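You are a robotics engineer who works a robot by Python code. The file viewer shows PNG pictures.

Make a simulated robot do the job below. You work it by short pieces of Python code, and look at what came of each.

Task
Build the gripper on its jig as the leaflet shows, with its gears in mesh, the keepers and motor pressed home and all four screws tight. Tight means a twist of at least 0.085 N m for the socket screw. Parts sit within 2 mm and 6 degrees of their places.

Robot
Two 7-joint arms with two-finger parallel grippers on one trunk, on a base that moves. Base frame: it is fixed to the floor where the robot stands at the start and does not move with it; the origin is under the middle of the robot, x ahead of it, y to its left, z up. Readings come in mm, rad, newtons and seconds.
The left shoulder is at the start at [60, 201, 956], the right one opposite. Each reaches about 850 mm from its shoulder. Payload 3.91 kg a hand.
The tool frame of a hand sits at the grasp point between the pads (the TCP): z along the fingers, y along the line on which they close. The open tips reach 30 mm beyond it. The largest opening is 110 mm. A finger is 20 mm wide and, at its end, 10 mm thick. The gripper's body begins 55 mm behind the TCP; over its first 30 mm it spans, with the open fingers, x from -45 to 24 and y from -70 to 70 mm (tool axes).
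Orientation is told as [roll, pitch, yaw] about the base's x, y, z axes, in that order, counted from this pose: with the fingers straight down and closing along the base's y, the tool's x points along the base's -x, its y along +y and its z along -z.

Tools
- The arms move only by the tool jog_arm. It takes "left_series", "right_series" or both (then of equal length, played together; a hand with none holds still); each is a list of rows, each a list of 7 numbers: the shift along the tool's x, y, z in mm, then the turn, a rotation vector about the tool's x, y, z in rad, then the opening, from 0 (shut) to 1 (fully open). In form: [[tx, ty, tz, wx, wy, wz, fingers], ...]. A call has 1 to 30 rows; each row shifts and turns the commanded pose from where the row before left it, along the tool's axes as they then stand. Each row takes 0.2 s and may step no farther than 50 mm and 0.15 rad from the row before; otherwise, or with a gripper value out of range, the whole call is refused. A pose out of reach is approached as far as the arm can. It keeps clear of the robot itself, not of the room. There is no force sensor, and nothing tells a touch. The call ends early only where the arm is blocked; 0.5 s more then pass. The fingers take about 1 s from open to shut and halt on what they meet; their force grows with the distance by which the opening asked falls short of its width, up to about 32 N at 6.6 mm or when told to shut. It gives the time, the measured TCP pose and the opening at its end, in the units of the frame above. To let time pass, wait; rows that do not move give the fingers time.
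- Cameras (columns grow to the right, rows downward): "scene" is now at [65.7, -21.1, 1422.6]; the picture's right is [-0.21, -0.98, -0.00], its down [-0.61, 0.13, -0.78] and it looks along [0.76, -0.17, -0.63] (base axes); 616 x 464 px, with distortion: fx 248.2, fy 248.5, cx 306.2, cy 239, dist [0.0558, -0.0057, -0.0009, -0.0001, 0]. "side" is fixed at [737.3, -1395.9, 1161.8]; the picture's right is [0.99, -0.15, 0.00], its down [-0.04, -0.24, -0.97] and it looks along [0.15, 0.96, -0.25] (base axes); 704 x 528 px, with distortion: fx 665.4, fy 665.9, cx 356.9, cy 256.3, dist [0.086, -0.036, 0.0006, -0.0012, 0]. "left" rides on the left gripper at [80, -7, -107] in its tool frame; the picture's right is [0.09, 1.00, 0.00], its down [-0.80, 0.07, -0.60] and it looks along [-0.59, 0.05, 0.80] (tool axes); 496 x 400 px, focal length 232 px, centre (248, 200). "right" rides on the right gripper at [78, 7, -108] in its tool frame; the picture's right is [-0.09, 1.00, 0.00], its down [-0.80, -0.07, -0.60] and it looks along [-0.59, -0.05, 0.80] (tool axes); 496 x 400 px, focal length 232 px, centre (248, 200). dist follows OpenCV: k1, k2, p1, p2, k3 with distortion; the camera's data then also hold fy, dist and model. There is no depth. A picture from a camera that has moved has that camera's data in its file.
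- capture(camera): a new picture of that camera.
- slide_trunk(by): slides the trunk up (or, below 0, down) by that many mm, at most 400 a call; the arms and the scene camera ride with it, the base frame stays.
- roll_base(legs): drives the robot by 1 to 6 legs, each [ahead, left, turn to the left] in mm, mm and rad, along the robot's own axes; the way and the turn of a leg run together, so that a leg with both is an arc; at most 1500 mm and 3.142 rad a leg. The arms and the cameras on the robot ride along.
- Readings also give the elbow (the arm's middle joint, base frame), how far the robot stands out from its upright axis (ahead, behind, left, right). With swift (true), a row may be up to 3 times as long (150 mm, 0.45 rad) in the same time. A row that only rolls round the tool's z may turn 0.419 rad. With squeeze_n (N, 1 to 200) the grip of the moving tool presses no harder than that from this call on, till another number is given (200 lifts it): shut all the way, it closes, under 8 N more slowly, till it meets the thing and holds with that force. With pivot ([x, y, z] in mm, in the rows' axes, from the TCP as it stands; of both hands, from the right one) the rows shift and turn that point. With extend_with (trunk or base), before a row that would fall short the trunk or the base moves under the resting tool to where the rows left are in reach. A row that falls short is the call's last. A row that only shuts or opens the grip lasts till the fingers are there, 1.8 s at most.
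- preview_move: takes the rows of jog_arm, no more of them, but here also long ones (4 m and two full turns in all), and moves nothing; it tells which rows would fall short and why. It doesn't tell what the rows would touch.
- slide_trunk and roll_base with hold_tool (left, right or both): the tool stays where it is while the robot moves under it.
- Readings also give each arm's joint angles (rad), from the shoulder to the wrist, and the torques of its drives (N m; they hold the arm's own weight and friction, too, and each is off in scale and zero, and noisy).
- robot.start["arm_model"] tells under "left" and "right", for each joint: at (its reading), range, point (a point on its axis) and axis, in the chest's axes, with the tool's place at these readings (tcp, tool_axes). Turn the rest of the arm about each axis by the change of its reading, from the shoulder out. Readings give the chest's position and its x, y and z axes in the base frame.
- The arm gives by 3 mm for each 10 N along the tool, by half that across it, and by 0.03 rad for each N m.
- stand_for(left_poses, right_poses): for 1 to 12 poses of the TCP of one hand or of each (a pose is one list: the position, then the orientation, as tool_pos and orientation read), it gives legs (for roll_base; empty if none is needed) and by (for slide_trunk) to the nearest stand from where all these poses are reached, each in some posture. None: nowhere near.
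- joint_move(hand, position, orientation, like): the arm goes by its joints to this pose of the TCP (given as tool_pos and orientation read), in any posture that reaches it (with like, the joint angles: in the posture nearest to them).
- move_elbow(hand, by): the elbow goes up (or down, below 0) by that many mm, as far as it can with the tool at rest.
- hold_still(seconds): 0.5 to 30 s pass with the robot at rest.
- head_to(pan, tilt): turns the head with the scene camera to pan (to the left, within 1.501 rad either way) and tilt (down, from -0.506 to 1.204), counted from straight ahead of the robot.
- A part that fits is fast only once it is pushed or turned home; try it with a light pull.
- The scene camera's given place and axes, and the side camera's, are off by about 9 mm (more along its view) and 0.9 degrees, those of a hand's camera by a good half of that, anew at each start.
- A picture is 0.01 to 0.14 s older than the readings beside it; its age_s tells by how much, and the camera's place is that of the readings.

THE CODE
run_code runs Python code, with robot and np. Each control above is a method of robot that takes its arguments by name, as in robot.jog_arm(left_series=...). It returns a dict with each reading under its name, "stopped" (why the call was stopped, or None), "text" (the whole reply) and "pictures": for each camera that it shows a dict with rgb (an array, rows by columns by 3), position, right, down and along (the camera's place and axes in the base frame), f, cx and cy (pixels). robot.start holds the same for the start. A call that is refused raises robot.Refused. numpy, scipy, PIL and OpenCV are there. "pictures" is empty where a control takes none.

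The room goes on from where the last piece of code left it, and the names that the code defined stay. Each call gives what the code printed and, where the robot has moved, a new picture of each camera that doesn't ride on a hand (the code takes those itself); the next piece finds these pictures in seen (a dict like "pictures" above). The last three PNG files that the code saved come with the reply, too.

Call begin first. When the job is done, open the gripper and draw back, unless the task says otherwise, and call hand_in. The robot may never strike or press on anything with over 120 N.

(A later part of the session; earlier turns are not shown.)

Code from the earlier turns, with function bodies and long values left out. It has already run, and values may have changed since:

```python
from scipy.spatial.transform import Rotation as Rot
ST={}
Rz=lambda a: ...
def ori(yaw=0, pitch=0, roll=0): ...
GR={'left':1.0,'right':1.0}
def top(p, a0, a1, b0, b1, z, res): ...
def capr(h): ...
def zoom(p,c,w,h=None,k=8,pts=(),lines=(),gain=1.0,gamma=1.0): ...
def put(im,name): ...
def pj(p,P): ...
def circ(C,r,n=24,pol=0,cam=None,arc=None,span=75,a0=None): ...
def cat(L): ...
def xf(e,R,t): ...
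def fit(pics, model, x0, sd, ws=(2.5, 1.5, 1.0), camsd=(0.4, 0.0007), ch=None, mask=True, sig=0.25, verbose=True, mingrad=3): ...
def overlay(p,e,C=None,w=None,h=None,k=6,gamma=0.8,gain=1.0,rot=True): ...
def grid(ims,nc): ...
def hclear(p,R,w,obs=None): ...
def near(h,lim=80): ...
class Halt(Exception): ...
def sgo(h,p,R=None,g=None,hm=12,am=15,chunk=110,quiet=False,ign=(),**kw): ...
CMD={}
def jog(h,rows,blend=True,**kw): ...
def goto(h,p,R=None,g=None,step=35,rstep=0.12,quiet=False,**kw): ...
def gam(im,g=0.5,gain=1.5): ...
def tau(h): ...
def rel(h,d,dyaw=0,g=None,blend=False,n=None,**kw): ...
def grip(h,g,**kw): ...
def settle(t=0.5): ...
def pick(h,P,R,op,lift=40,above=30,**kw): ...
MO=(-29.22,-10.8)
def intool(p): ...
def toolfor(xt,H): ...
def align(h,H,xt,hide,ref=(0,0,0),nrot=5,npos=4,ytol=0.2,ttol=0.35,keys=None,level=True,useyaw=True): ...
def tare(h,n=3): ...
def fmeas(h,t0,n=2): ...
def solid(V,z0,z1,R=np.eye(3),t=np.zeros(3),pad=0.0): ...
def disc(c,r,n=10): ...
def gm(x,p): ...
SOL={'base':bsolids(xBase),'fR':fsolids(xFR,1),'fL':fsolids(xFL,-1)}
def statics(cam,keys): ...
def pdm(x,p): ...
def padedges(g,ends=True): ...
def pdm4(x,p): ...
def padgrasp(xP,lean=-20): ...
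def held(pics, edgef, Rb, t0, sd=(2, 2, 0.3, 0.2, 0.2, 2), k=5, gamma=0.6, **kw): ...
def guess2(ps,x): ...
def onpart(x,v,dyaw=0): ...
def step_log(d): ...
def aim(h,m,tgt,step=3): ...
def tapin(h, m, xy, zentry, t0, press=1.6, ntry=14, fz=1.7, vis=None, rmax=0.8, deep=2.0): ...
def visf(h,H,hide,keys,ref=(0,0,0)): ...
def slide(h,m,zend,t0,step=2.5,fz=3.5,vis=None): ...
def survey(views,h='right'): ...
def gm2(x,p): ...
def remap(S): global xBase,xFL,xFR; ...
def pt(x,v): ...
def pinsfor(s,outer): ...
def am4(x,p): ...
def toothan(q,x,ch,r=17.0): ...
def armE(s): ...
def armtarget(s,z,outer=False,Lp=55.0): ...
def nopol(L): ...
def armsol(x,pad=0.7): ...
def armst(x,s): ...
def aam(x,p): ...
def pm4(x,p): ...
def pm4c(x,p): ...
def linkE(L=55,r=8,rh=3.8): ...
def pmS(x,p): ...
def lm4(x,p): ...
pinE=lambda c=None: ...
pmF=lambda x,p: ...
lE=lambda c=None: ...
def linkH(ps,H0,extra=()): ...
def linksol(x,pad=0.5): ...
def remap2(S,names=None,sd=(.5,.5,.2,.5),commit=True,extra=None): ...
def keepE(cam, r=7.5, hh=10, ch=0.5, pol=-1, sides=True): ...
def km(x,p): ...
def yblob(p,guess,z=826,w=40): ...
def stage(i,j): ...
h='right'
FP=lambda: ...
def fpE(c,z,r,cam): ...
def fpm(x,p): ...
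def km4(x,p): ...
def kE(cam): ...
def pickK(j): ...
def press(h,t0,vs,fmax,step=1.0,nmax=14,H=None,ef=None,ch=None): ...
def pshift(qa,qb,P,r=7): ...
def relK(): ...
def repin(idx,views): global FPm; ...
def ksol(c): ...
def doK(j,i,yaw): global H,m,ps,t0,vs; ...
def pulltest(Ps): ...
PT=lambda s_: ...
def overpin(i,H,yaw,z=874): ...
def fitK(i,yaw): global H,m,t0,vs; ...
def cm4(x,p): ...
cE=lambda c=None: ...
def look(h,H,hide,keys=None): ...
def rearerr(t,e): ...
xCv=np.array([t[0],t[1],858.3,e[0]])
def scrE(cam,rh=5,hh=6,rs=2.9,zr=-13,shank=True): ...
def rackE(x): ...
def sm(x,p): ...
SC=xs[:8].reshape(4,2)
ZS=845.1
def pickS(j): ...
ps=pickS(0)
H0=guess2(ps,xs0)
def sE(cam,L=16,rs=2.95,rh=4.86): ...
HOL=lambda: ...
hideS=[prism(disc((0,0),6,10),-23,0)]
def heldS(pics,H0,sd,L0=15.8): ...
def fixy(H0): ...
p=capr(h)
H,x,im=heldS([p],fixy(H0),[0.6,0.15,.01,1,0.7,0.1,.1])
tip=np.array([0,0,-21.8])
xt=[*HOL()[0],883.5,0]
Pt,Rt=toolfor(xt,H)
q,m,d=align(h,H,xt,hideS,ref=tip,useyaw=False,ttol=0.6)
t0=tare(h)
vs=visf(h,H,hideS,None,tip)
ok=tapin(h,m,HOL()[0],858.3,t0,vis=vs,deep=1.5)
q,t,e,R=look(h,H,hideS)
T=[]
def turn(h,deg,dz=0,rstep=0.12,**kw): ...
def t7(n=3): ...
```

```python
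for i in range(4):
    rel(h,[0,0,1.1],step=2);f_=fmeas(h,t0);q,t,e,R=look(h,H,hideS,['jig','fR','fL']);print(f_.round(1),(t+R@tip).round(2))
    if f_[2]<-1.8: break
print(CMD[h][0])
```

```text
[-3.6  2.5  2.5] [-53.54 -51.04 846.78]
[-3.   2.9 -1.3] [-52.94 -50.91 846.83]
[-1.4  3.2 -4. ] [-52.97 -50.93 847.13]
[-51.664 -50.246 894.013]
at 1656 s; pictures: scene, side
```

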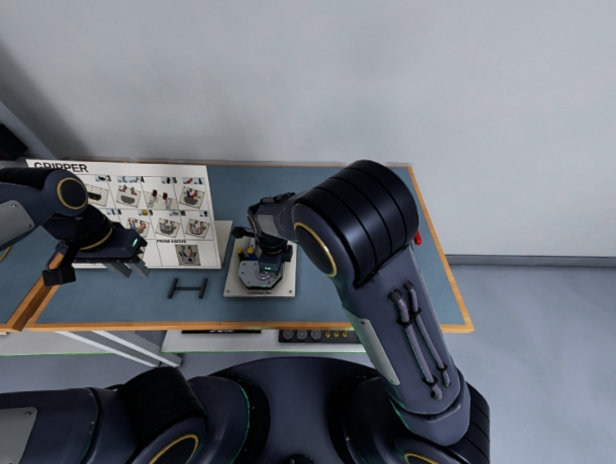

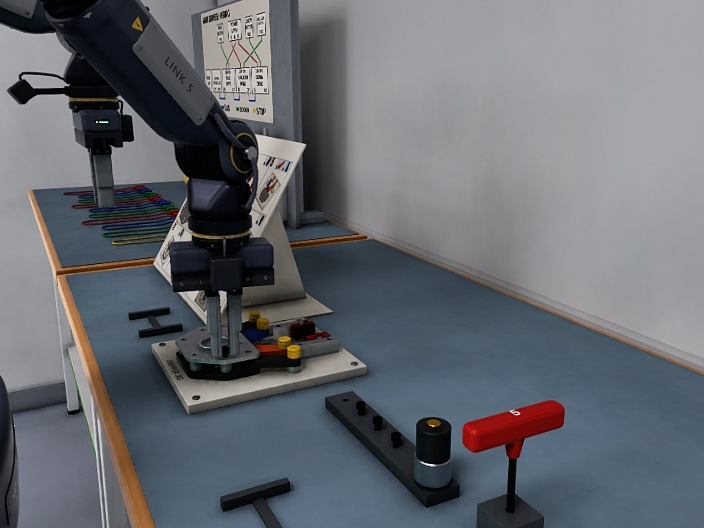

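```python
rel(h,[0,0,-1.6],step=2);print(fmeas(h,t0).round(1));grip(h,14/110);rel(h,[0,0,25]);turn(h,100)
def ssol(c,z): return [solid(disc(c,5,10),858,z,pad=0.3)]
SOL['s0']=ssol(HOL()[0],869)
S=survey([((-10,0,912),ori(0,-10)),((-45,0,915),ori(70,0))]);Gf,gm_,x=remap2(S)
put(gam(top(Gf[0],-105,50,-85,85,858.3,7),0.7,1.2),'c.png')
def fetchS(j):
    global H,ps
    sgo(h,[0,-120,925],ori(0,0),g=26/110,quiet=True)
    ps=pickS(j)
    if not 7.5<ST['right_width']<10: raise Halt('grip')
    H0=guess2(ps,[*SC[j],ZS,0])
    sgo(h,[0,-120,925],ori(0,0),quiet=True);sgo(h,[-75,-82,922],ori(0,0),quiet=True);settle();p=capr(h)
    H,x,im=heldS([p],fixy(H0),[0.6,0.15,.01,1,0.7,0.1,.1]);put(im,'b.png');print(H[1].round(2),(H[1]+H[0]@tip).round(2))
def putS(i,yaw):
    global m,t0,vs
    xt=[*HOL()[i],883.5,yaw];Pt,Rt=toolfor(xt,H);sgo(h,Pt+[0,0,18],Rt,quiet=True);goto(h,Pt+[0,0,2],Rt,quiet=True);near(h)
    q,m,d=align(h,H,xt,hideS,ref=tip,useyaw=False,ttol=0.6)
    t0=tare(h);vs=visf(h,H,hideS,None,tip)
    ok=tapin(h,m,HOL()[i],858.3,t0,vis=vs,deep=1.5);print(ok)
    if not ok: raise Halt('not in')
    print(slide(h,m,844.5,t0,step=1.5,fz=2,vis=vs))
    q,t,e,R=look(h,H,hideS);put(gam(overlay(q,None,C=t,w=90,h=80,k=10),0.6,1.3),'a.png')
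fetchS(1);putS(3,80)
```

```text
[-1.5  2.6 -2.1]
fR [ 47.23 -37.77 850.53  -0.77] change [-0.02 -0.13  0.06  0.19]
fL [ 46.82  37.72 850.39   0.93] change [ 0.09 -0.03 -0.06 -0.12]
aO [-25.15 -17.37 850.54 -23.13] change [-0.02  0.08  0.02  0.  ]
aB [-25.16  16.77 850.4   24.15] change [ 0.39 -0.13  0.    0.28]
lR [-25.43 -49.82 850.14 -23.  ] change [ 0.22  0.86 -0.04 -0.34]
lL [-25.57  49.41 850.34  23.83] change [-0.02  0.05  0.06 -0.1 ]
cov [-25.01  -0.34 858.69   0.2 ] change [-0.01 -0.09  0.12  0.1 ]
[[-0.21 -0.68  0.48  1.23  0.22 -0.33]
 [-0.56 -0.07 -0.66  0.12  0.25  0.87]]
width 8.6 f [0.9 1.  1.2] dev [ 0.6 -0.4 -0.6]
 arm {} hand {'motor': 55.3} elbow [-153. -323. 1288.] chest z 1046.6
fit n 26 med 0.124 inl 1.0 
 x [-0.45  0.02 -0.   -0.27 -0.96 15.77  2.89] 
 sd [0.09 0.09 0.01 0.33 0.41 0.1  0.06]
[ 1.   -0.08 22.63] [ 0.66 -0.12 44.43]
 arm {} hand {'leaflet': 50.8} elbow [-156. -207. 1262.] chest z 1045.2
 off [ 0.91  0.38 -2.93] yaw 0 tilt [-0.14 -0.12] n 404
 mean off [-0.17 -0.07  0.08] scatter [0.48 0.29 0.19] last [-0.85 -0.33  0.38] yaw [79.87 -0.16 -0.12]
  try 0 [0. 0.] f [ 0.1  0.  -0.4] [-53.63  49.67 856.52]
   deeper: f [ 0.1  0.1 -0.5] [-53.71  49.61 854.62]
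True
  aim z 853.7 f [ 0.   0.1 -0.3] [-53.78  49.48 853.81]
  aim z 852.2 f [ 0.5  0.2 -0.6] [-53.81  49.37 852.  ]
  aim z 850.7 f [ 0.4  0.2 -0.1] [-53.83  49.27 850.45]
  aim z 849.2 f [ 0.7  0.7 -0.4] [-53.72  49.21 849.07]
  aim z 847.7 f [1.  1.1 0.6] [-53.44  49.43 848.22]
  aim z 846.2 f [0.4 0.1 4.3] [-53.44  49.41 848.2 ]
bears
at 1711 s; pictures: scene, side, c.png, b.png, a.png
```

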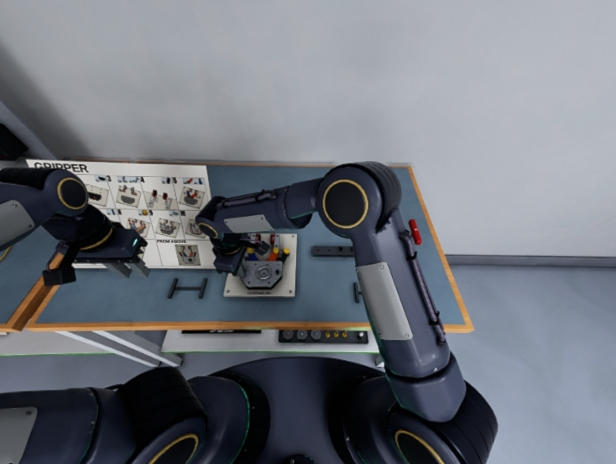

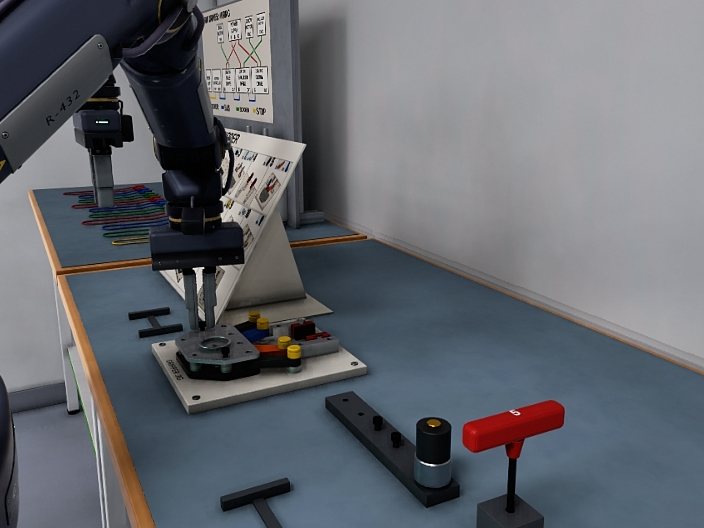

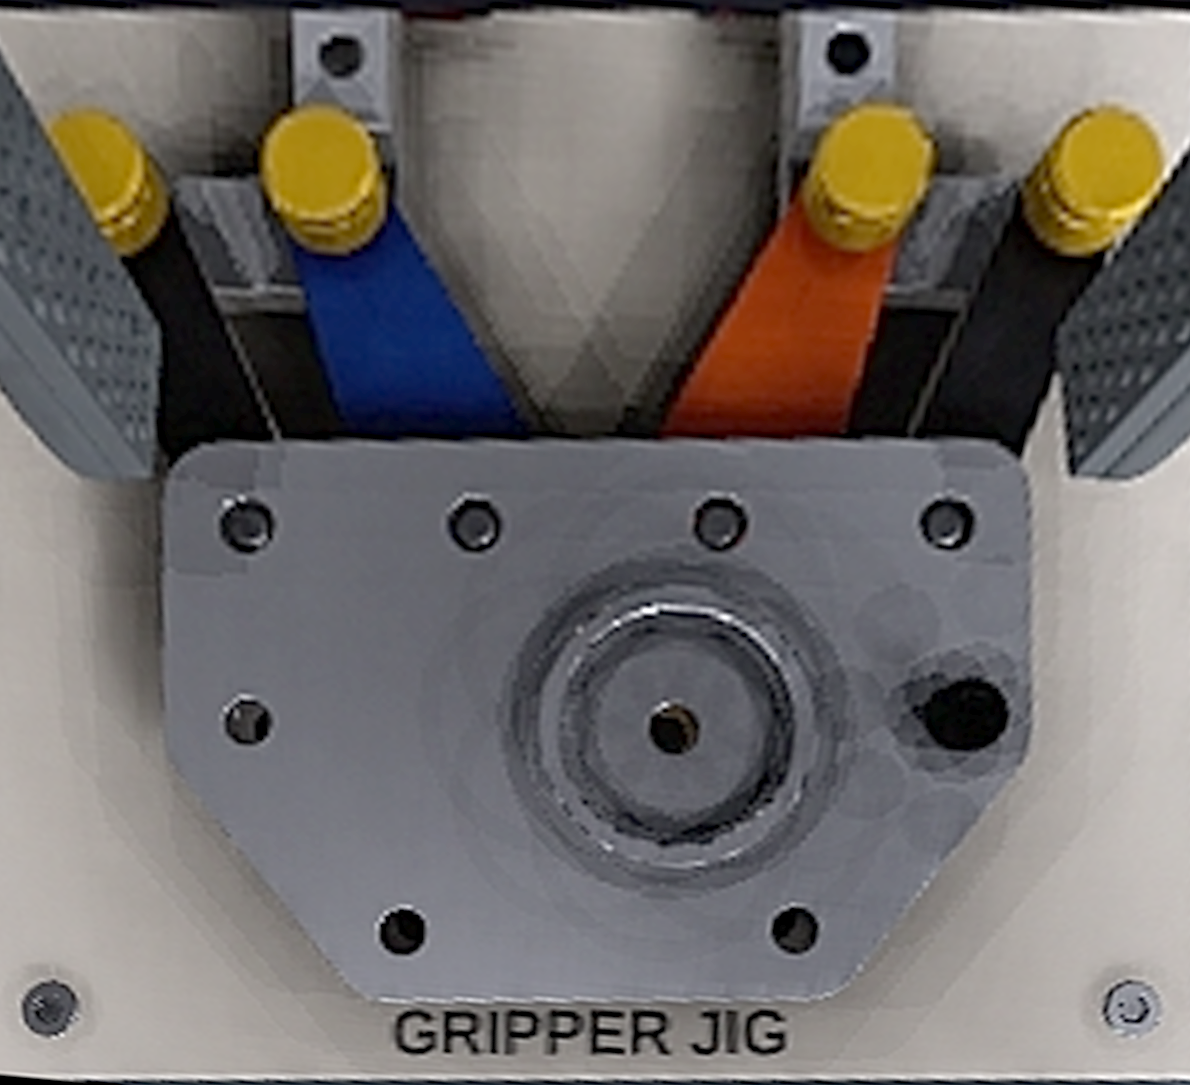

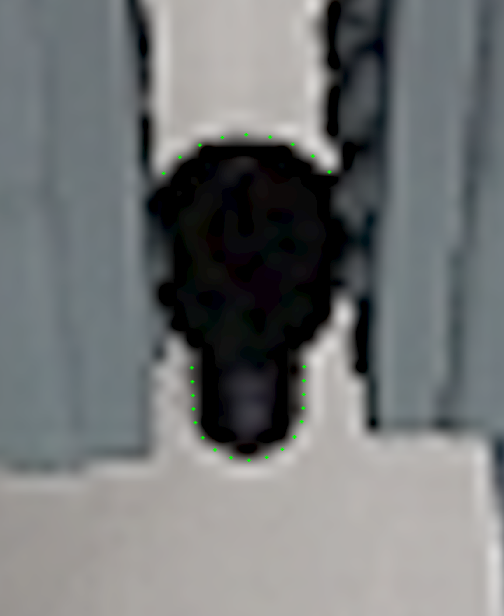

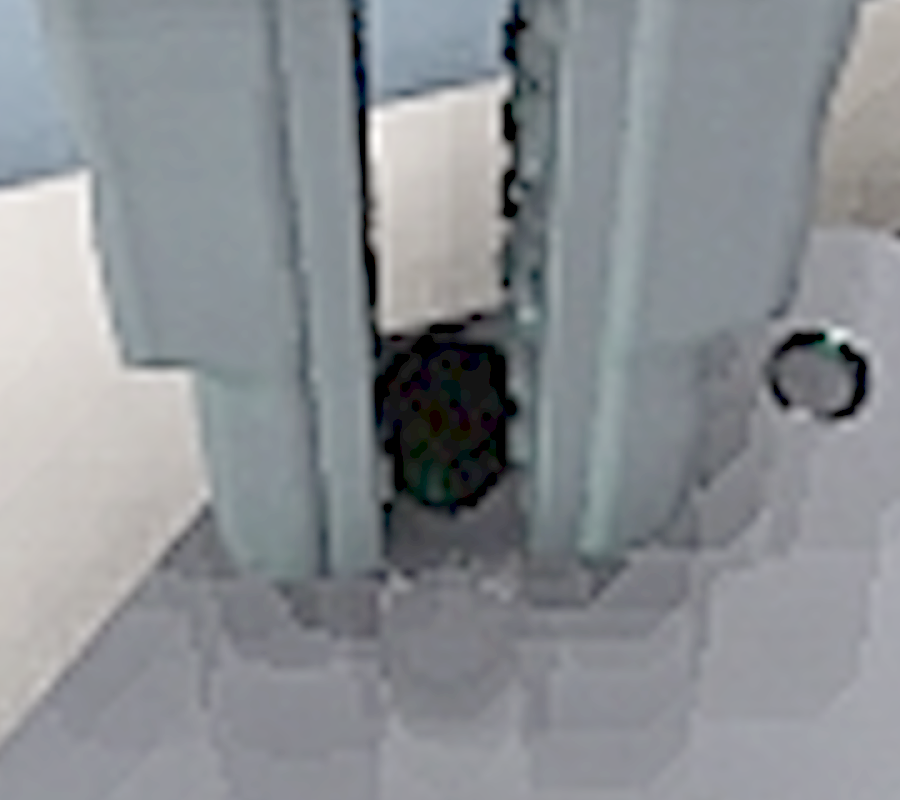

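```python
def turnP(h,deg,piv,dz=0,rstep=0.12,**kw):
    # about the vertical through the point piv (tool axes)
    p,R,_=CMD[h];c=p+R@np.array(piv,float);n=int(max(1,np.ceil(abs(np.radians(deg))/rstep)));rows=[];pc,Rc_=p,R
    for i in range(1,n+1):
        Ri=Rz(np.radians(deg)*i/n)@R;pi_=c-Ri@np.array(piv,float)+[0,0,dz*i/n]
        rows.append([*map(float,Rc_.T@(pi_-pc)),*map(float,Rot.from_matrix(Rc_.T@Ri).as_rotvec()),float(GR[h])]);pc,Rc_=pi_,Ri
    return jog(h,rows,blend=False,**kw)
def startS(deg=-110):
    piv=H[1]+H[0]@np.array([0,0,-11.]);p0,R0_,_=CMD[h]
    print('clear',min(min(hclear(p0,Rz(np.radians(d_))@R0_,15).values()) for d_ in np.linspace(0,deg,12)))
    for i in range(3):
        turnP(h,deg/3,piv);f_=fmeas(h,t0);print(round(t7(2),3),f_.round(1),vs().round(2))
    z0=vs()[2];n=0
    for i in range(5):
        rel(h,[0,0,1.1],step=2);n+=1;f_=fmeas(h,t0);z=vs()[2];print(' pull',f_.round(1),round(z,2))
        if f_[2]<-2 or z-z0>1.5: break
    caught=f_[2]<-2
    rel(h,[0,0,-1.2 if caught else -1.1*n+1],step=2);return caught
if startS():
    grip(h,14/110);rel(h,[0,0,25]);SOL['s3']=ssol(HOL()[3],869);print('released')
```

```text
clear 35.3
-0.025 [-0.3  0.2  3.8] [-53.55  49.44 848.22]
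-0.015 [-1.2  0.4  3.8] [-53.81  49.56 848.24]
-0.02 [-1.2  1.1  4. ] [-53.55  49.78 848.  ]
 pull [-1.1  1.5  2.5] 847.99
 pull [-1.1  2.  -0.5] 848.01
 pull [-1.1  1.7 -3.4] 848.06
released
at 1728 s; pictures: scene, side
```

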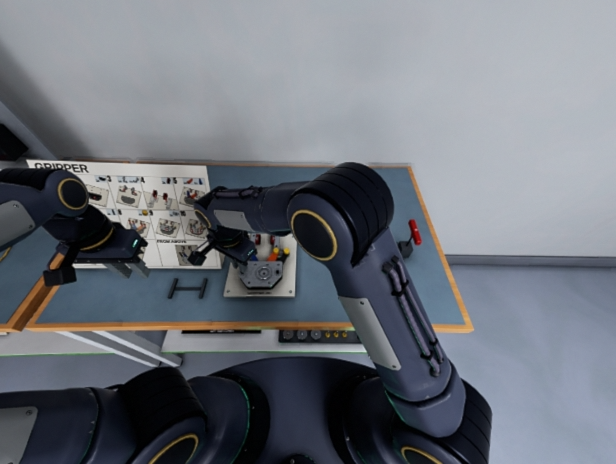

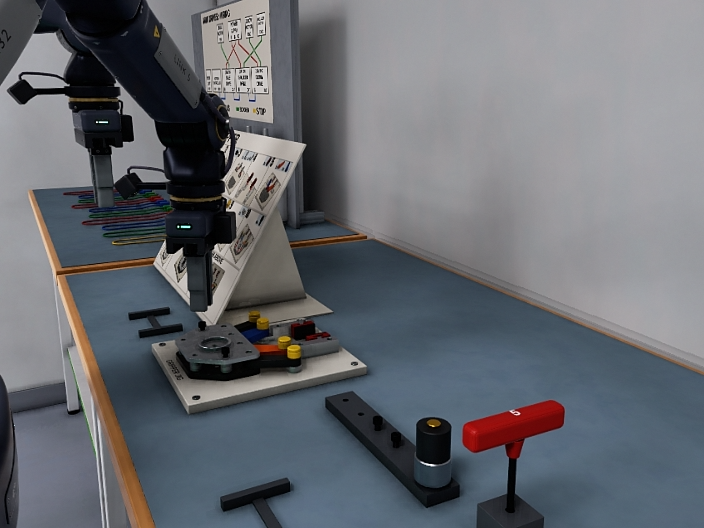

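```python
sgo(h,[-53,0,925],ori(0,0),quiet=True)
S=survey([((-70,-11,900),ori(0,25)),((-54,-11,905),ori(0,0)),((-15,-11,908),ori(0,-15))]);Gf,gm_,x=remap2(S)
cM=pt(xCv,MO)
ims=[]
for f in Gf:
    e=cat([circ([*cM[:2],858.6+4],19.3,24),circ([*cM[:2],858.6+4],16.5,24),circ([*cM[:2],858.6],19.3,9,0,f['position'],'near')])
    ims.append(overlay(f,e,C=cM,w=90,h=80,k=7,gamma=0.7))
put(grid(ims,3),'c.png')
fetchS(2);putS(2,70)
if startS():
    grip(h,14/110);rel(h,[0,0,25]);SOL['s2']=ssol(HOL()[2],869);print('released')
```

```text
fR [ 47.24 -37.49 850.52  -1.03] change [ 0.01  0.28 -0.01 -0.27]
fL [ 46.82  37.56 850.38   1.02] change [-0.   -0.16 -0.01  0.09]
aO [-24.76 -17.32 850.46 -23.33] change [ 0.39  0.06 -0.08 -0.2 ]
aB [-25.14  17.43 850.31  23.82] change [ 0.02  0.66 -0.1  -0.32]
lR [-25.34 -49.6  850.15 -23.41] change [ 0.09  0.22  0.01 -0.41]
lL [-25.77  49.85 850.26  23.57] change [-0.19  0.44 -0.07 -0.25]
cov [-25.38   0.02 858.6    0.53] change [-0.37  0.36 -0.08  0.33]
[[ 0.17  0.21  0.21  1.89  0.44 -0.11]
 [ 0.09  0.37  0.39  0.45  1.26 -0.11]
 [ 0.06  0.37  0.77  1.26 -1.23 -0.55]]
width 8.3 f [-0.3  0.1 -0.5] dev [-0.   1.8  0.4]
 arm {'motor': 65.7} hand {'motor': 36.8} elbow [-160. -344. 1288.] chest z 1045.2
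fit n 26 med 0.099 inl 1.0 
 x [-0.72  0.   -0.    0.89 -0.89 15.77  2.87] 
 sd [0.09 0.09 0.01 0.33 0.41 0.1  0.06]
[ 0.76 -0.1  23.28] [ 0.45  0.25 45.07]
 arm {} hand {} elbow [-169. -220. 1281.] chest z 1045.2
 off [-0.25  0.18 -2.07] yaw 0 tilt [ 0.06 -0.  ] n 341
 mean off [0.02 0.08 0.05] scatter [0.08 0.37 0.17] last [0.12 0.42 0.27] yaw [70.06  0.07  0.01]
  try 0 [0. 0.] f [ 0.1  0.2 -0. ] [-84.    27.12 856.32]
   deeper: f [ 0.1  0.1 -0.1] [-84.11  27.09 854.48]
True
  aim z 853.7 f [ 0.3  0.2 -0. ] [-84.2   27.03 853.38]
  aim z 852.2 f [0.9 0.8 0.2] [-84.1   27.08 851.58]
  aim z 850.7 f [0.7 0.8 0.3] [-84.08  27.07 849.78]
  aim z 849.2 f [1.  0.6 0.3] [-83.71  27.   848.5 ]
  aim z 847.7 f [1.8 0.8 2.5] [-83.38  27.19 847.71]
bears
clear 70.0
-0.03 [3.  0.7 2.2] [-83.74  27.42 848.21]
-0.025 [2.4 1.1 2.1] [-83.86  27.59 848.15]
-0.015 [1.8 1.8 2.3] [-83.91  27.77 848.12]
 pull [ 2.7  3.1 -2.9] 848.13
released
at 1790 s; pictures: scene, side, c.png, b.png, a.png
```

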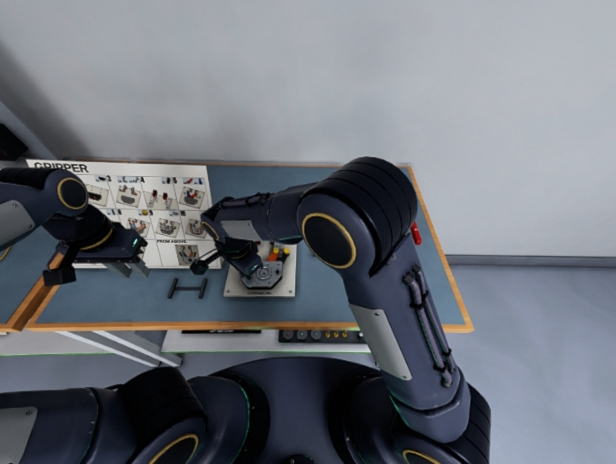

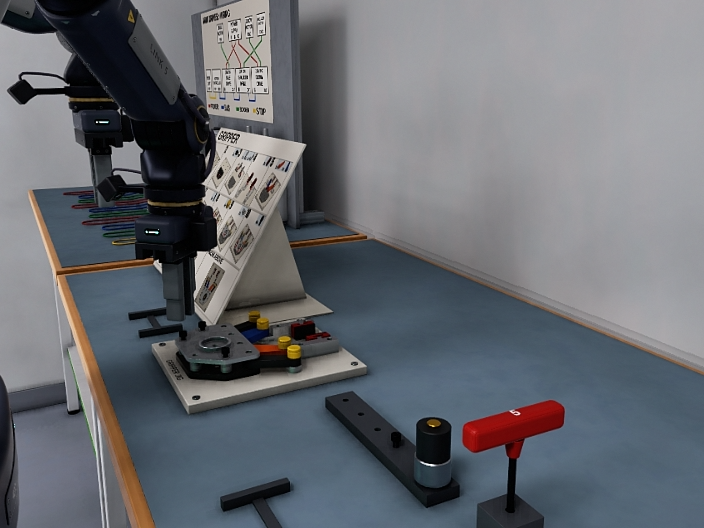

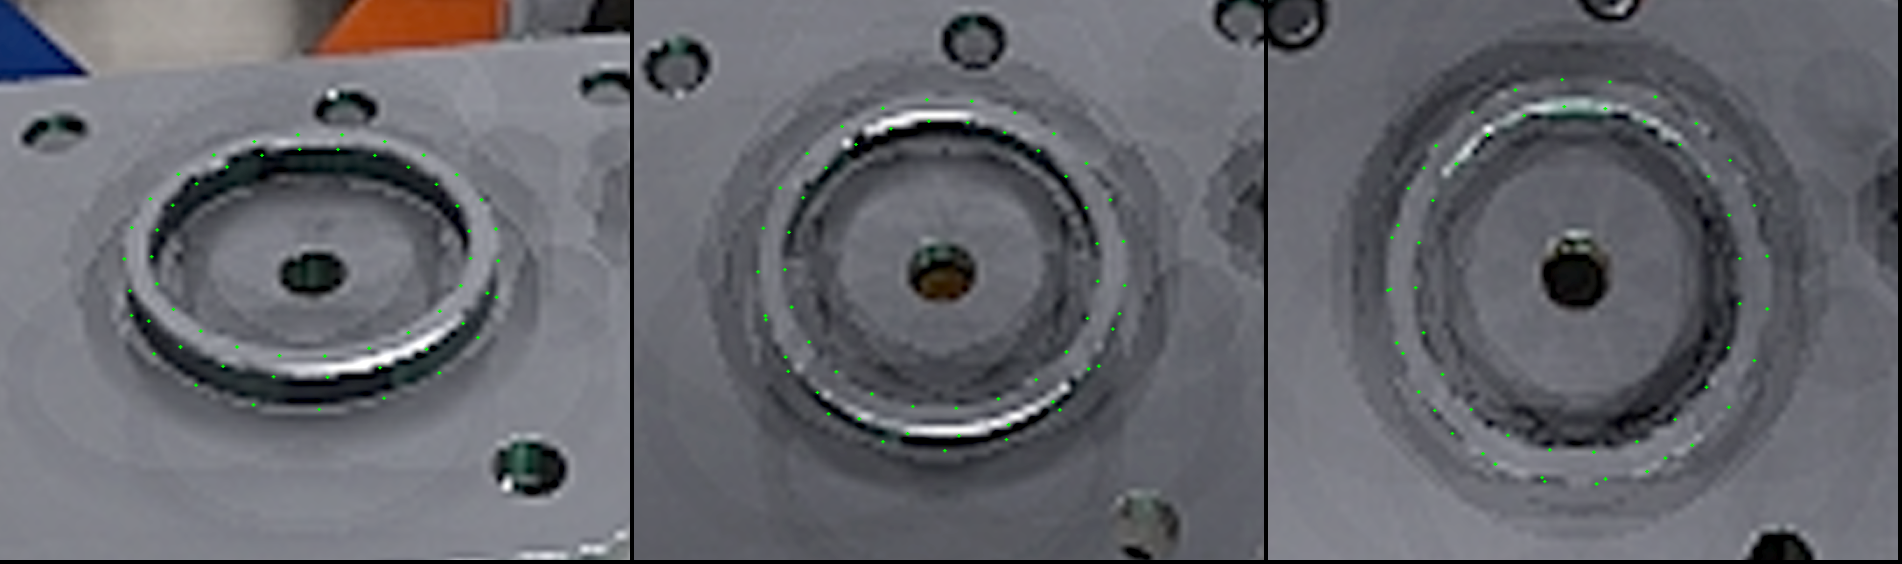

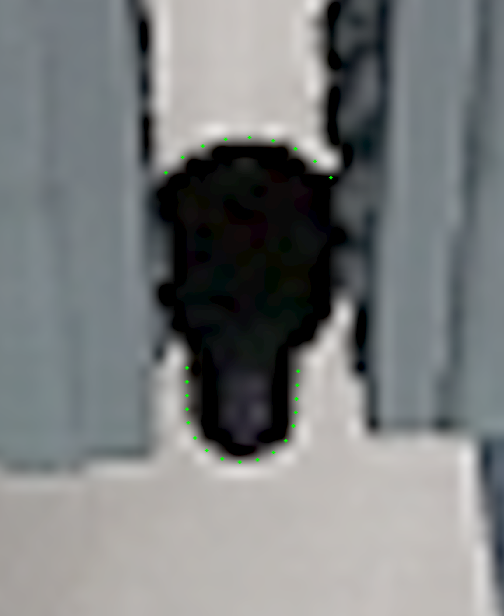

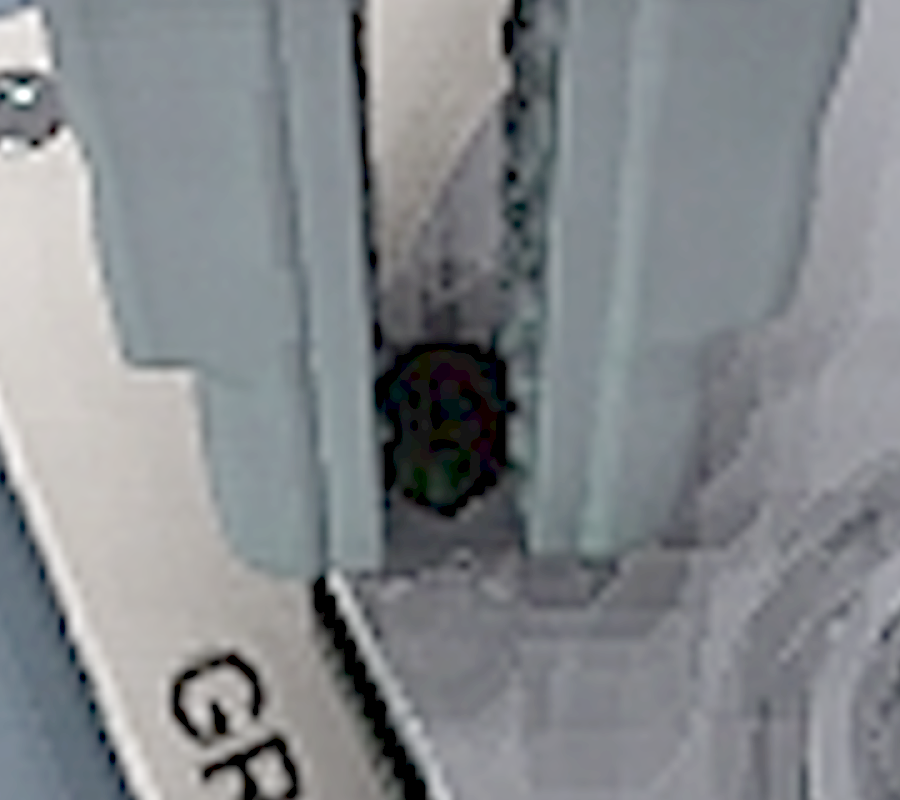

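```python
def pickS(j,z=869.6,op=22):
    R=ori(0,0)
    sgo(h,[SC[j][0],SC[j][1]+15,915],R,g=op/110,quiet=True);settle()
    ps=pick(h,[*SC[j],z],R,op,lift=0,above=30,hm=8)
    t0=tare(h,2)
    for k in range(4):
        rel(h,[0,0,4],step=2);f_=fmeas(h,t0,1)
        if abs(f_).max()>4: print('force',f_)
    rel(h,[0,0,38]);settle();return [ps[0],ps[1],capr(h)]
sgo(h,[-53,0,925],ori(0,0),quiet=True)
S=survey([((-15,-11,912),ori(0,-12))]);Gf,gm_,x=remap2(S)
fetchS(3);putS(1,60)
print('tips z',CMD[h][0][2]-29.8)
if startS():
    grip(h,14/110);rel(h,[0,0,25]);SOL['s1']=ssol(HOL()[1],869);print('released')
```

```text
fR [ 47.24 -37.49 850.52  -1.03] change [0. 0. 0. 0.]
fL [ 46.43  37.56 850.34   0.98] change [-0.39 -0.01 -0.03 -0.04]
aO [-24.53 -17.28 850.48 -23.36] change [ 0.22  0.04  0.03 -0.03]
aB [-25.13  17.45 850.31  23.79] change [ 0.01  0.02  0.   -0.03]
lR [-25.34 -49.62 850.18 -23.31] change [-0.01 -0.02  0.04  0.1 ]
lL [-25.71  49.72 850.26  23.63] change [ 0.06 -0.13 -0.    0.06]
cov [-25.27   0.01 858.55   0.57] change [ 0.11 -0.01 -0.06  0.03]
[[-0.81 -0.68  0.99 -0.03  0.08 -0.41]]
width 8.3 f [ 0.3 -0.4 -0. ] dev [-0.5  0.5  0. ]
 arm {'motor': 42.9} hand {'key': 68.8, 'motor': 20.9} elbow [-162. -361. 1295.] chest z 1044.6
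fit n 26 med 0.083 inl 1.0 
 x [ 0.07  0.05 -0.    0.75 -0.91 15.77  2.9 ] 
 sd [0.09 0.09 0.01 0.33 0.42 0.1  0.05]
[-0.41 -0.05 24.65] [-0.71  0.29 46.45]
 arm {} hand {} elbow [-182. -255. 1308.] chest z 1045.0
 off [-0.32 -0.05 -1.21] yaw 0 tilt [ 0.31 -0.46] n 235
 mean off [ 0.01  0.08 -0.09] scatter [0.09 0.22 0.24] last [ 0.05  0.4  -0.47] yaw [60.19  0.25 -0.47]
  try 0 [0. 0.] f [0.  0.1 1.7] [-83.35 -29.51 857.22]
   deeper: f [-0.1 -0.1  4.5] [-83.36 -29.48 857.18]
  try 1 [-0.  0.] f [ 0.1  0.  -0.1] [-83.21 -29.54 857.27]
   deeper: f [-0.2 -0.3  4.3] [-83.22 -29.44 857.06]
  try 2 [ 0. -0.] f [1.2 1.2 0.3] [-83.05 -29.21 857.1 ]
   deeper: f [1.3 1.3 2.7] [-82.79 -28.96 856.35]
  try 3 [0.18 0.24] f [ 0.1  0.1 -0.3] [-82.43 -29.13 857.33]
   deeper: f [1.  2.9 1.4] [-82.41 -29.62 856.5 ]
  try 4 [-0.36 -0.06] f [-0.   0.1 -0.4] [-82.99 -29.52 857.39]
   deeper: f [ 1.5  3.  -0.2] [-82.37 -29.46 855.66]
True
  aim z 853.7 f [ 1.   1.3 -0.2] [-82.39 -29.48 853.96]
  aim z 852.2 f [2.  2.2 1.3] [-82.52 -29.37 852.81]
  aim z 850.7 f [1.7 3.3 1.4] [-82.38 -29.53 851.85]
  aim z 849.2 f [1.2 3.2 0.6] [-82.39 -29.57 849.88]
  aim z 847.7 f [ 1.5  4.2 -0.1] [-82.31 -29.49 848.42]
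  aim z 846.2 f [ 1.4  5.1 -0.6] [-82.32 -29.05 846.79]
  aim z 844.7 f [0.8 3.5 3.4] [-82.31 -29.06 846.84]
bears
tips z 862.0492278540239
clear 109.4
-0.015 [-0.2  3.4  3.8] [-83.91 -28.52 847.54]
0.0 [-1.1  6.7  3.6] [-83.84 -27.9  847.25]
-0.005 [-1.8  6.5  2.8] [-82.62 -27.3  845.89]
 pull [0.7 7.  0.2] 846.17
 pull [ 1.5  7.6 -2.5] 846.13
released
at 1871 s; pictures: scene, side, b.png, a.png
```

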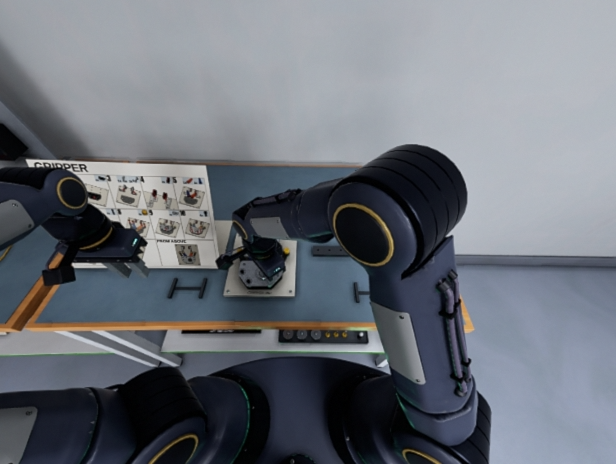

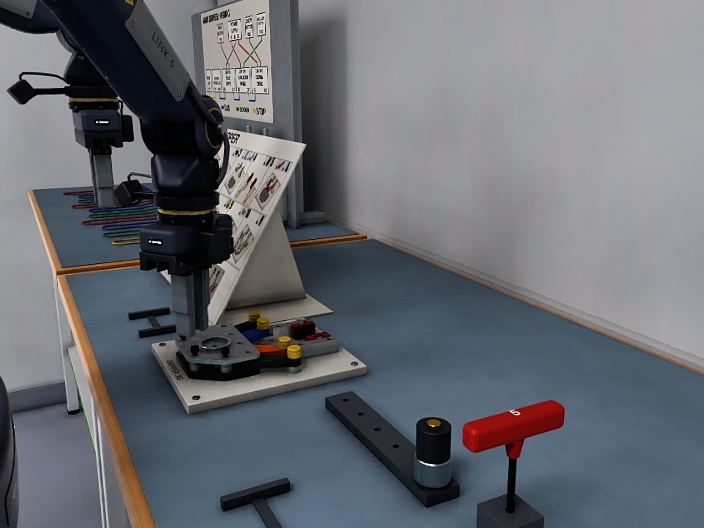

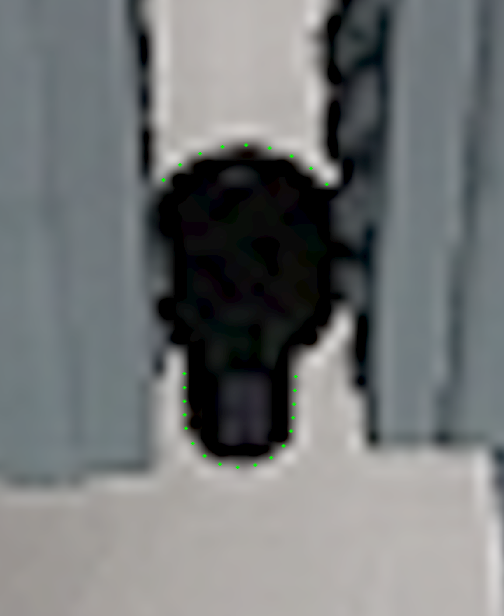

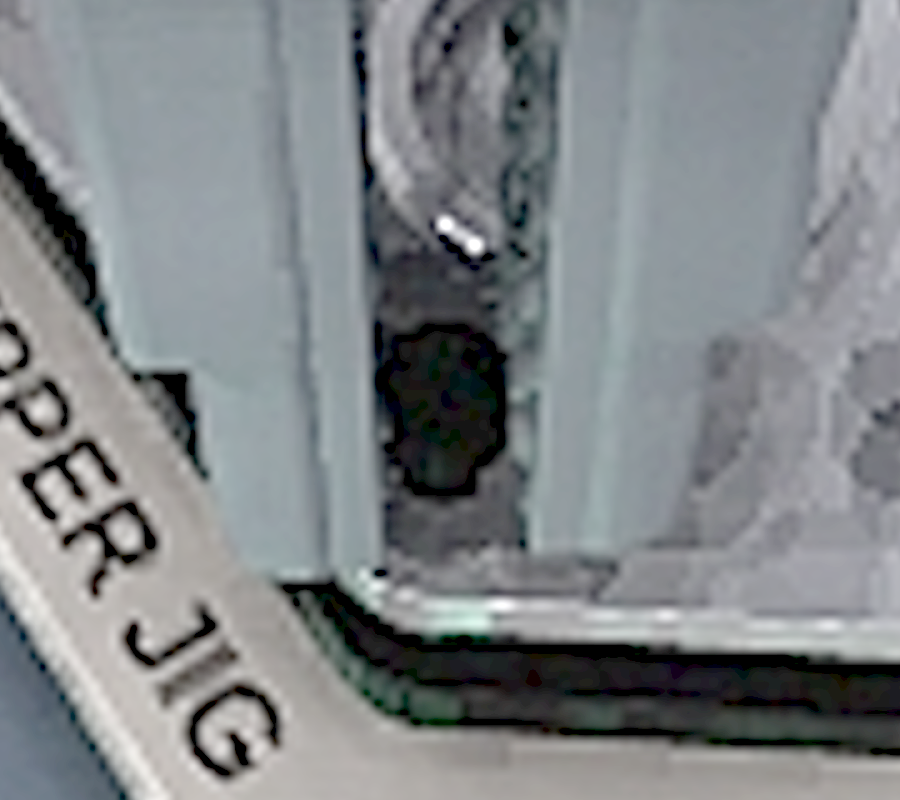

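```python
sgo(h,[-53,0,925],ori(0,0),quiet=True)
S=survey([((-85,-5,900),ori(0,30)),((-25,0,912),ori(0,-12)),((-68,0,908),ori(90,10)),((-60,-5,908),ori(-60,0))]);Gf,gm_,x=remap2(S)
def hm_(x,p):
    L=[]
    for i in range(4):
        t=x[3*i:3*i+3];L.append(xf(cat(scrE(p['position']-t,4.86,6.1,3.0,858.6-t[2])),np.eye(3),t))
    return cat(L)
xh,Fh,D=fit(Gf,hm_,np.ravel([[*c,869] for c in HOL()]),[1,1,2]*4,ws=(2.5,1.5,1),camsd=None,mingrad=4)
HD=xh.reshape(4,3);print((HD[:,:2]-HOL()).round(2),HD[:,2].round(2))
put(grid([overlay(f,hm_(xh,f),C=np.array([-65,0,862]),w=240,h=150,k=4,gamma=0.7) for f in Fh],2),'a.png')
```

```text
fR [ 47.15 -37.65 850.27  -0.72] change [-0.09 -0.16 -0.25  0.31]
fL [ 46.74  37.69 850.24   0.88] change [ 0.31  0.13 -0.1  -0.1 ]
aO [-25.27 -17.28 850.47 -23.18] change [-0.74 -0.   -0.01  0.18]
aB [-25.19  16.98 850.22  24.1 ] change [-0.07 -0.47 -0.09  0.3 ]
lR [-25.02 -49.79 850.23 -23.4 ] change [ 0.32 -0.17  0.05 -0.09]
lL [-25.78  49.89 850.22  23.46] change [-0.07  0.17 -0.04 -0.17]
cov [-25.3   -0.51 858.47   0.47] change [-0.03 -0.52 -0.08 -0.1 ]
[[-0.13 -0.18  0.54  0.9   0.38  0.09]
 [-0.84 -0.15 -0.34  0.28  0.3   0.32]
 [-0.69 -1.1  -0.25 -0.62  0.52  0.55]
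 [-0.68 -0.73 -0.36  0.91 -0.41 -0.19]]
fit n 331 med 0.124 inl 0.94 
 x [-52.94 -50.15 869.24 -83.   -28.35 869.1  -83.28  27.57 869.1  -53.49  49.7  869.07] 
 sd [0.03 0.03 0.06 0.03 0.03 0.06 0.03 0.03 0.06 0.04 0.03 0.08]
[[-0.05  0.58]
 [ 0.07  0.63]
 [ 0.24  0.56]
 [ 0.22  0.44]] [869.24 869.1  869.1  869.07]
at 1890 s; pictures: scene, side, a.png
```

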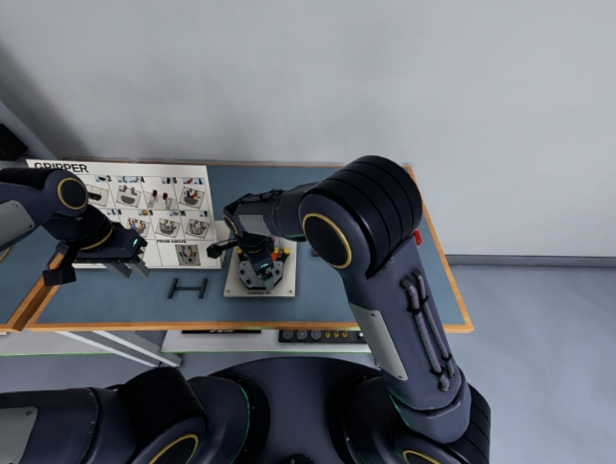

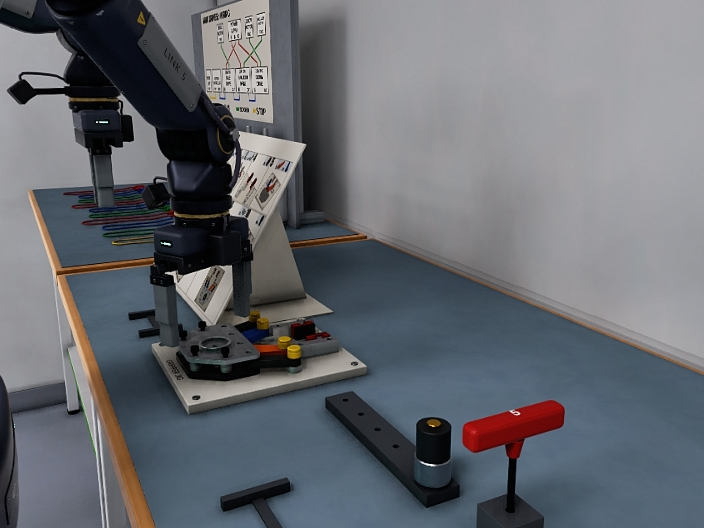

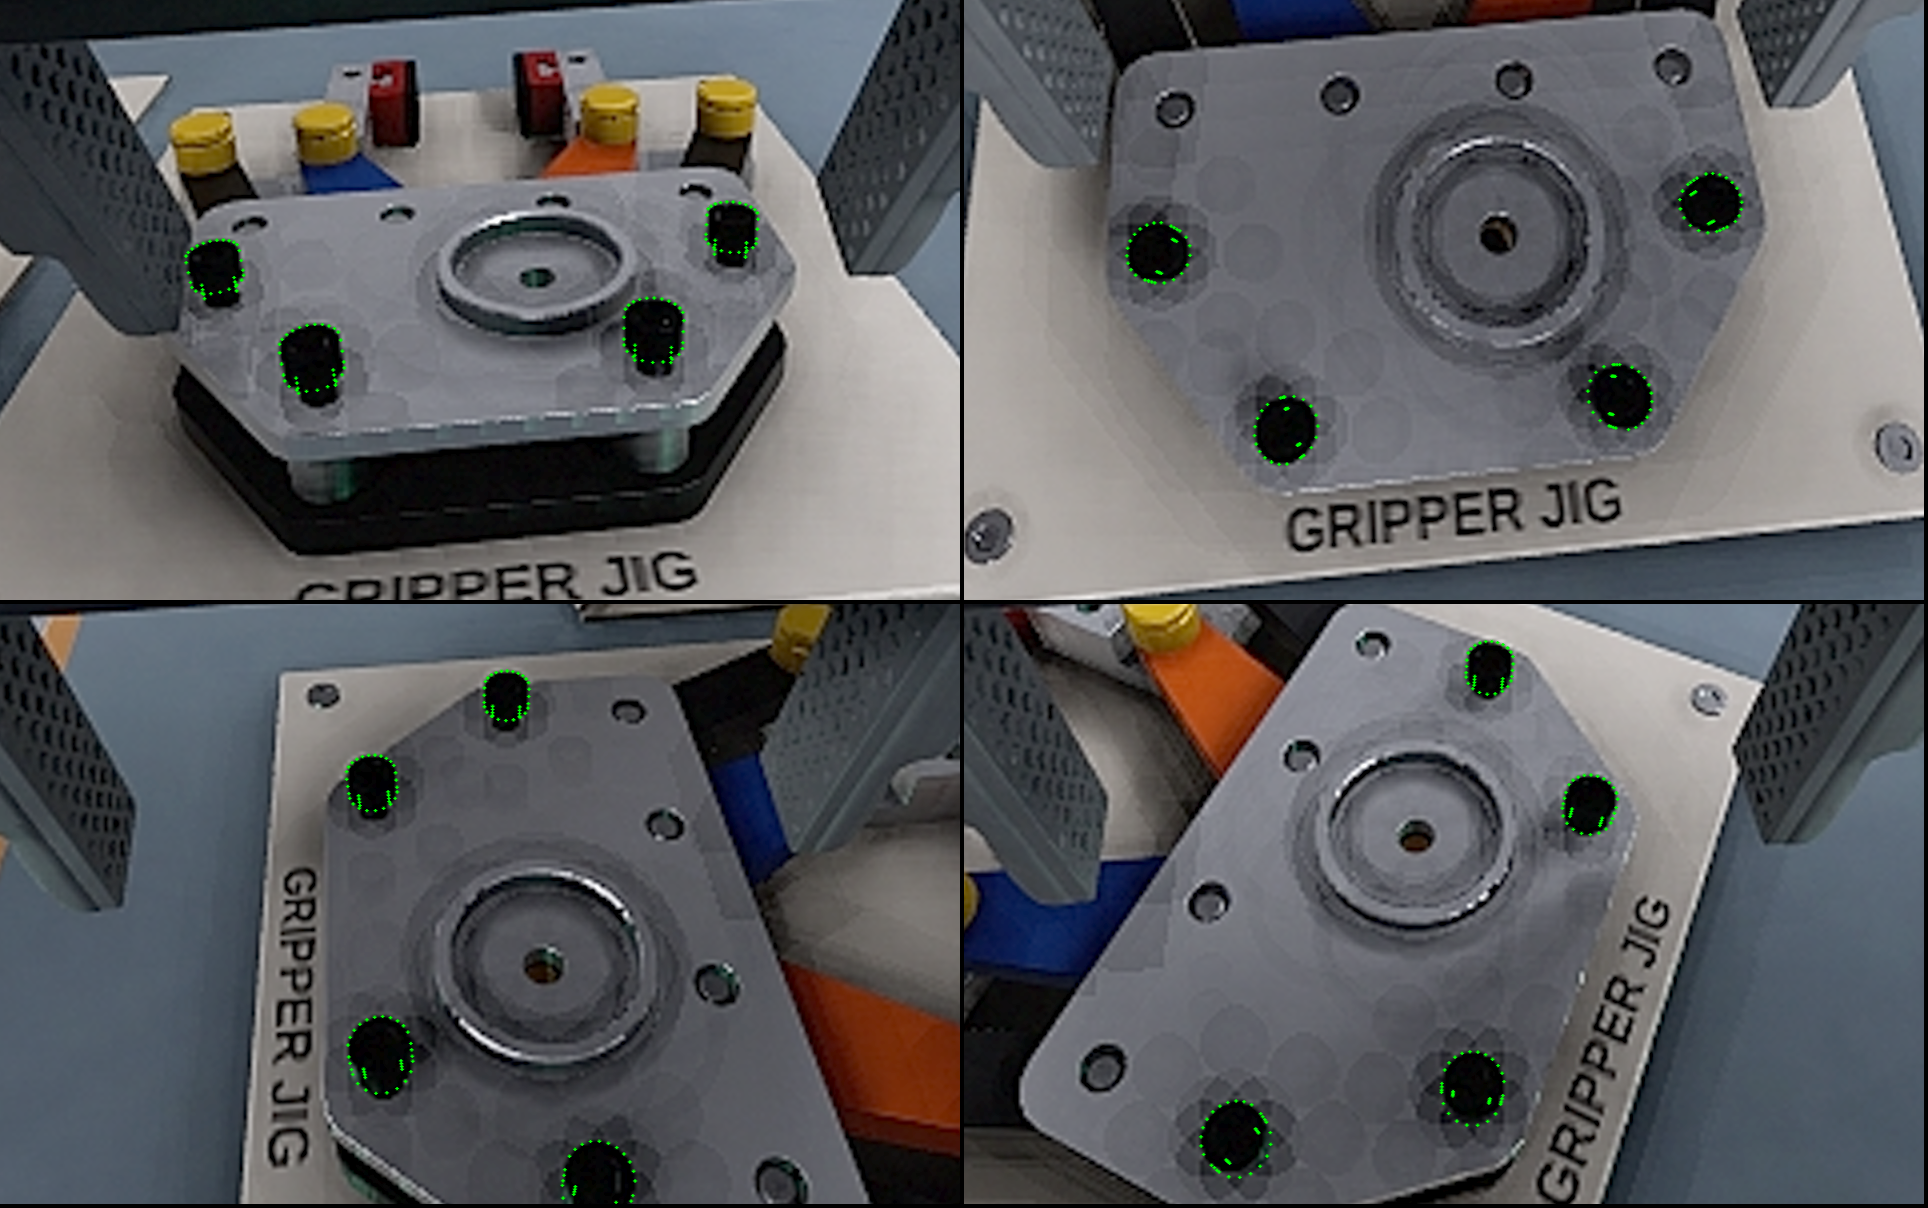

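```python
sgo(h,[-53,-40,1000],ori(0,0),quiet=True)
SKy=survey([((44,-380,1010),ori(0,0)),((44,-439,1000),ori(0,0)),((70,-439,1000),ori(0,-20)),((44,-400,1000),ori(-80,0)),((44,-470,1000),ori(90,15))]);near(h)
put(grid([gam(np.rot90(zoom(f,pj(f,np.array([44,-439,905])),250,230,k=2.6),2),0.7,1.2) for f in SKy],3),'a.png')
```

```text
arm {} hand {'key': 28.1} elbow [-247. -480. 1310.] chest z 1044.8
at 1913 s; pictures: scene, side, a.png
```

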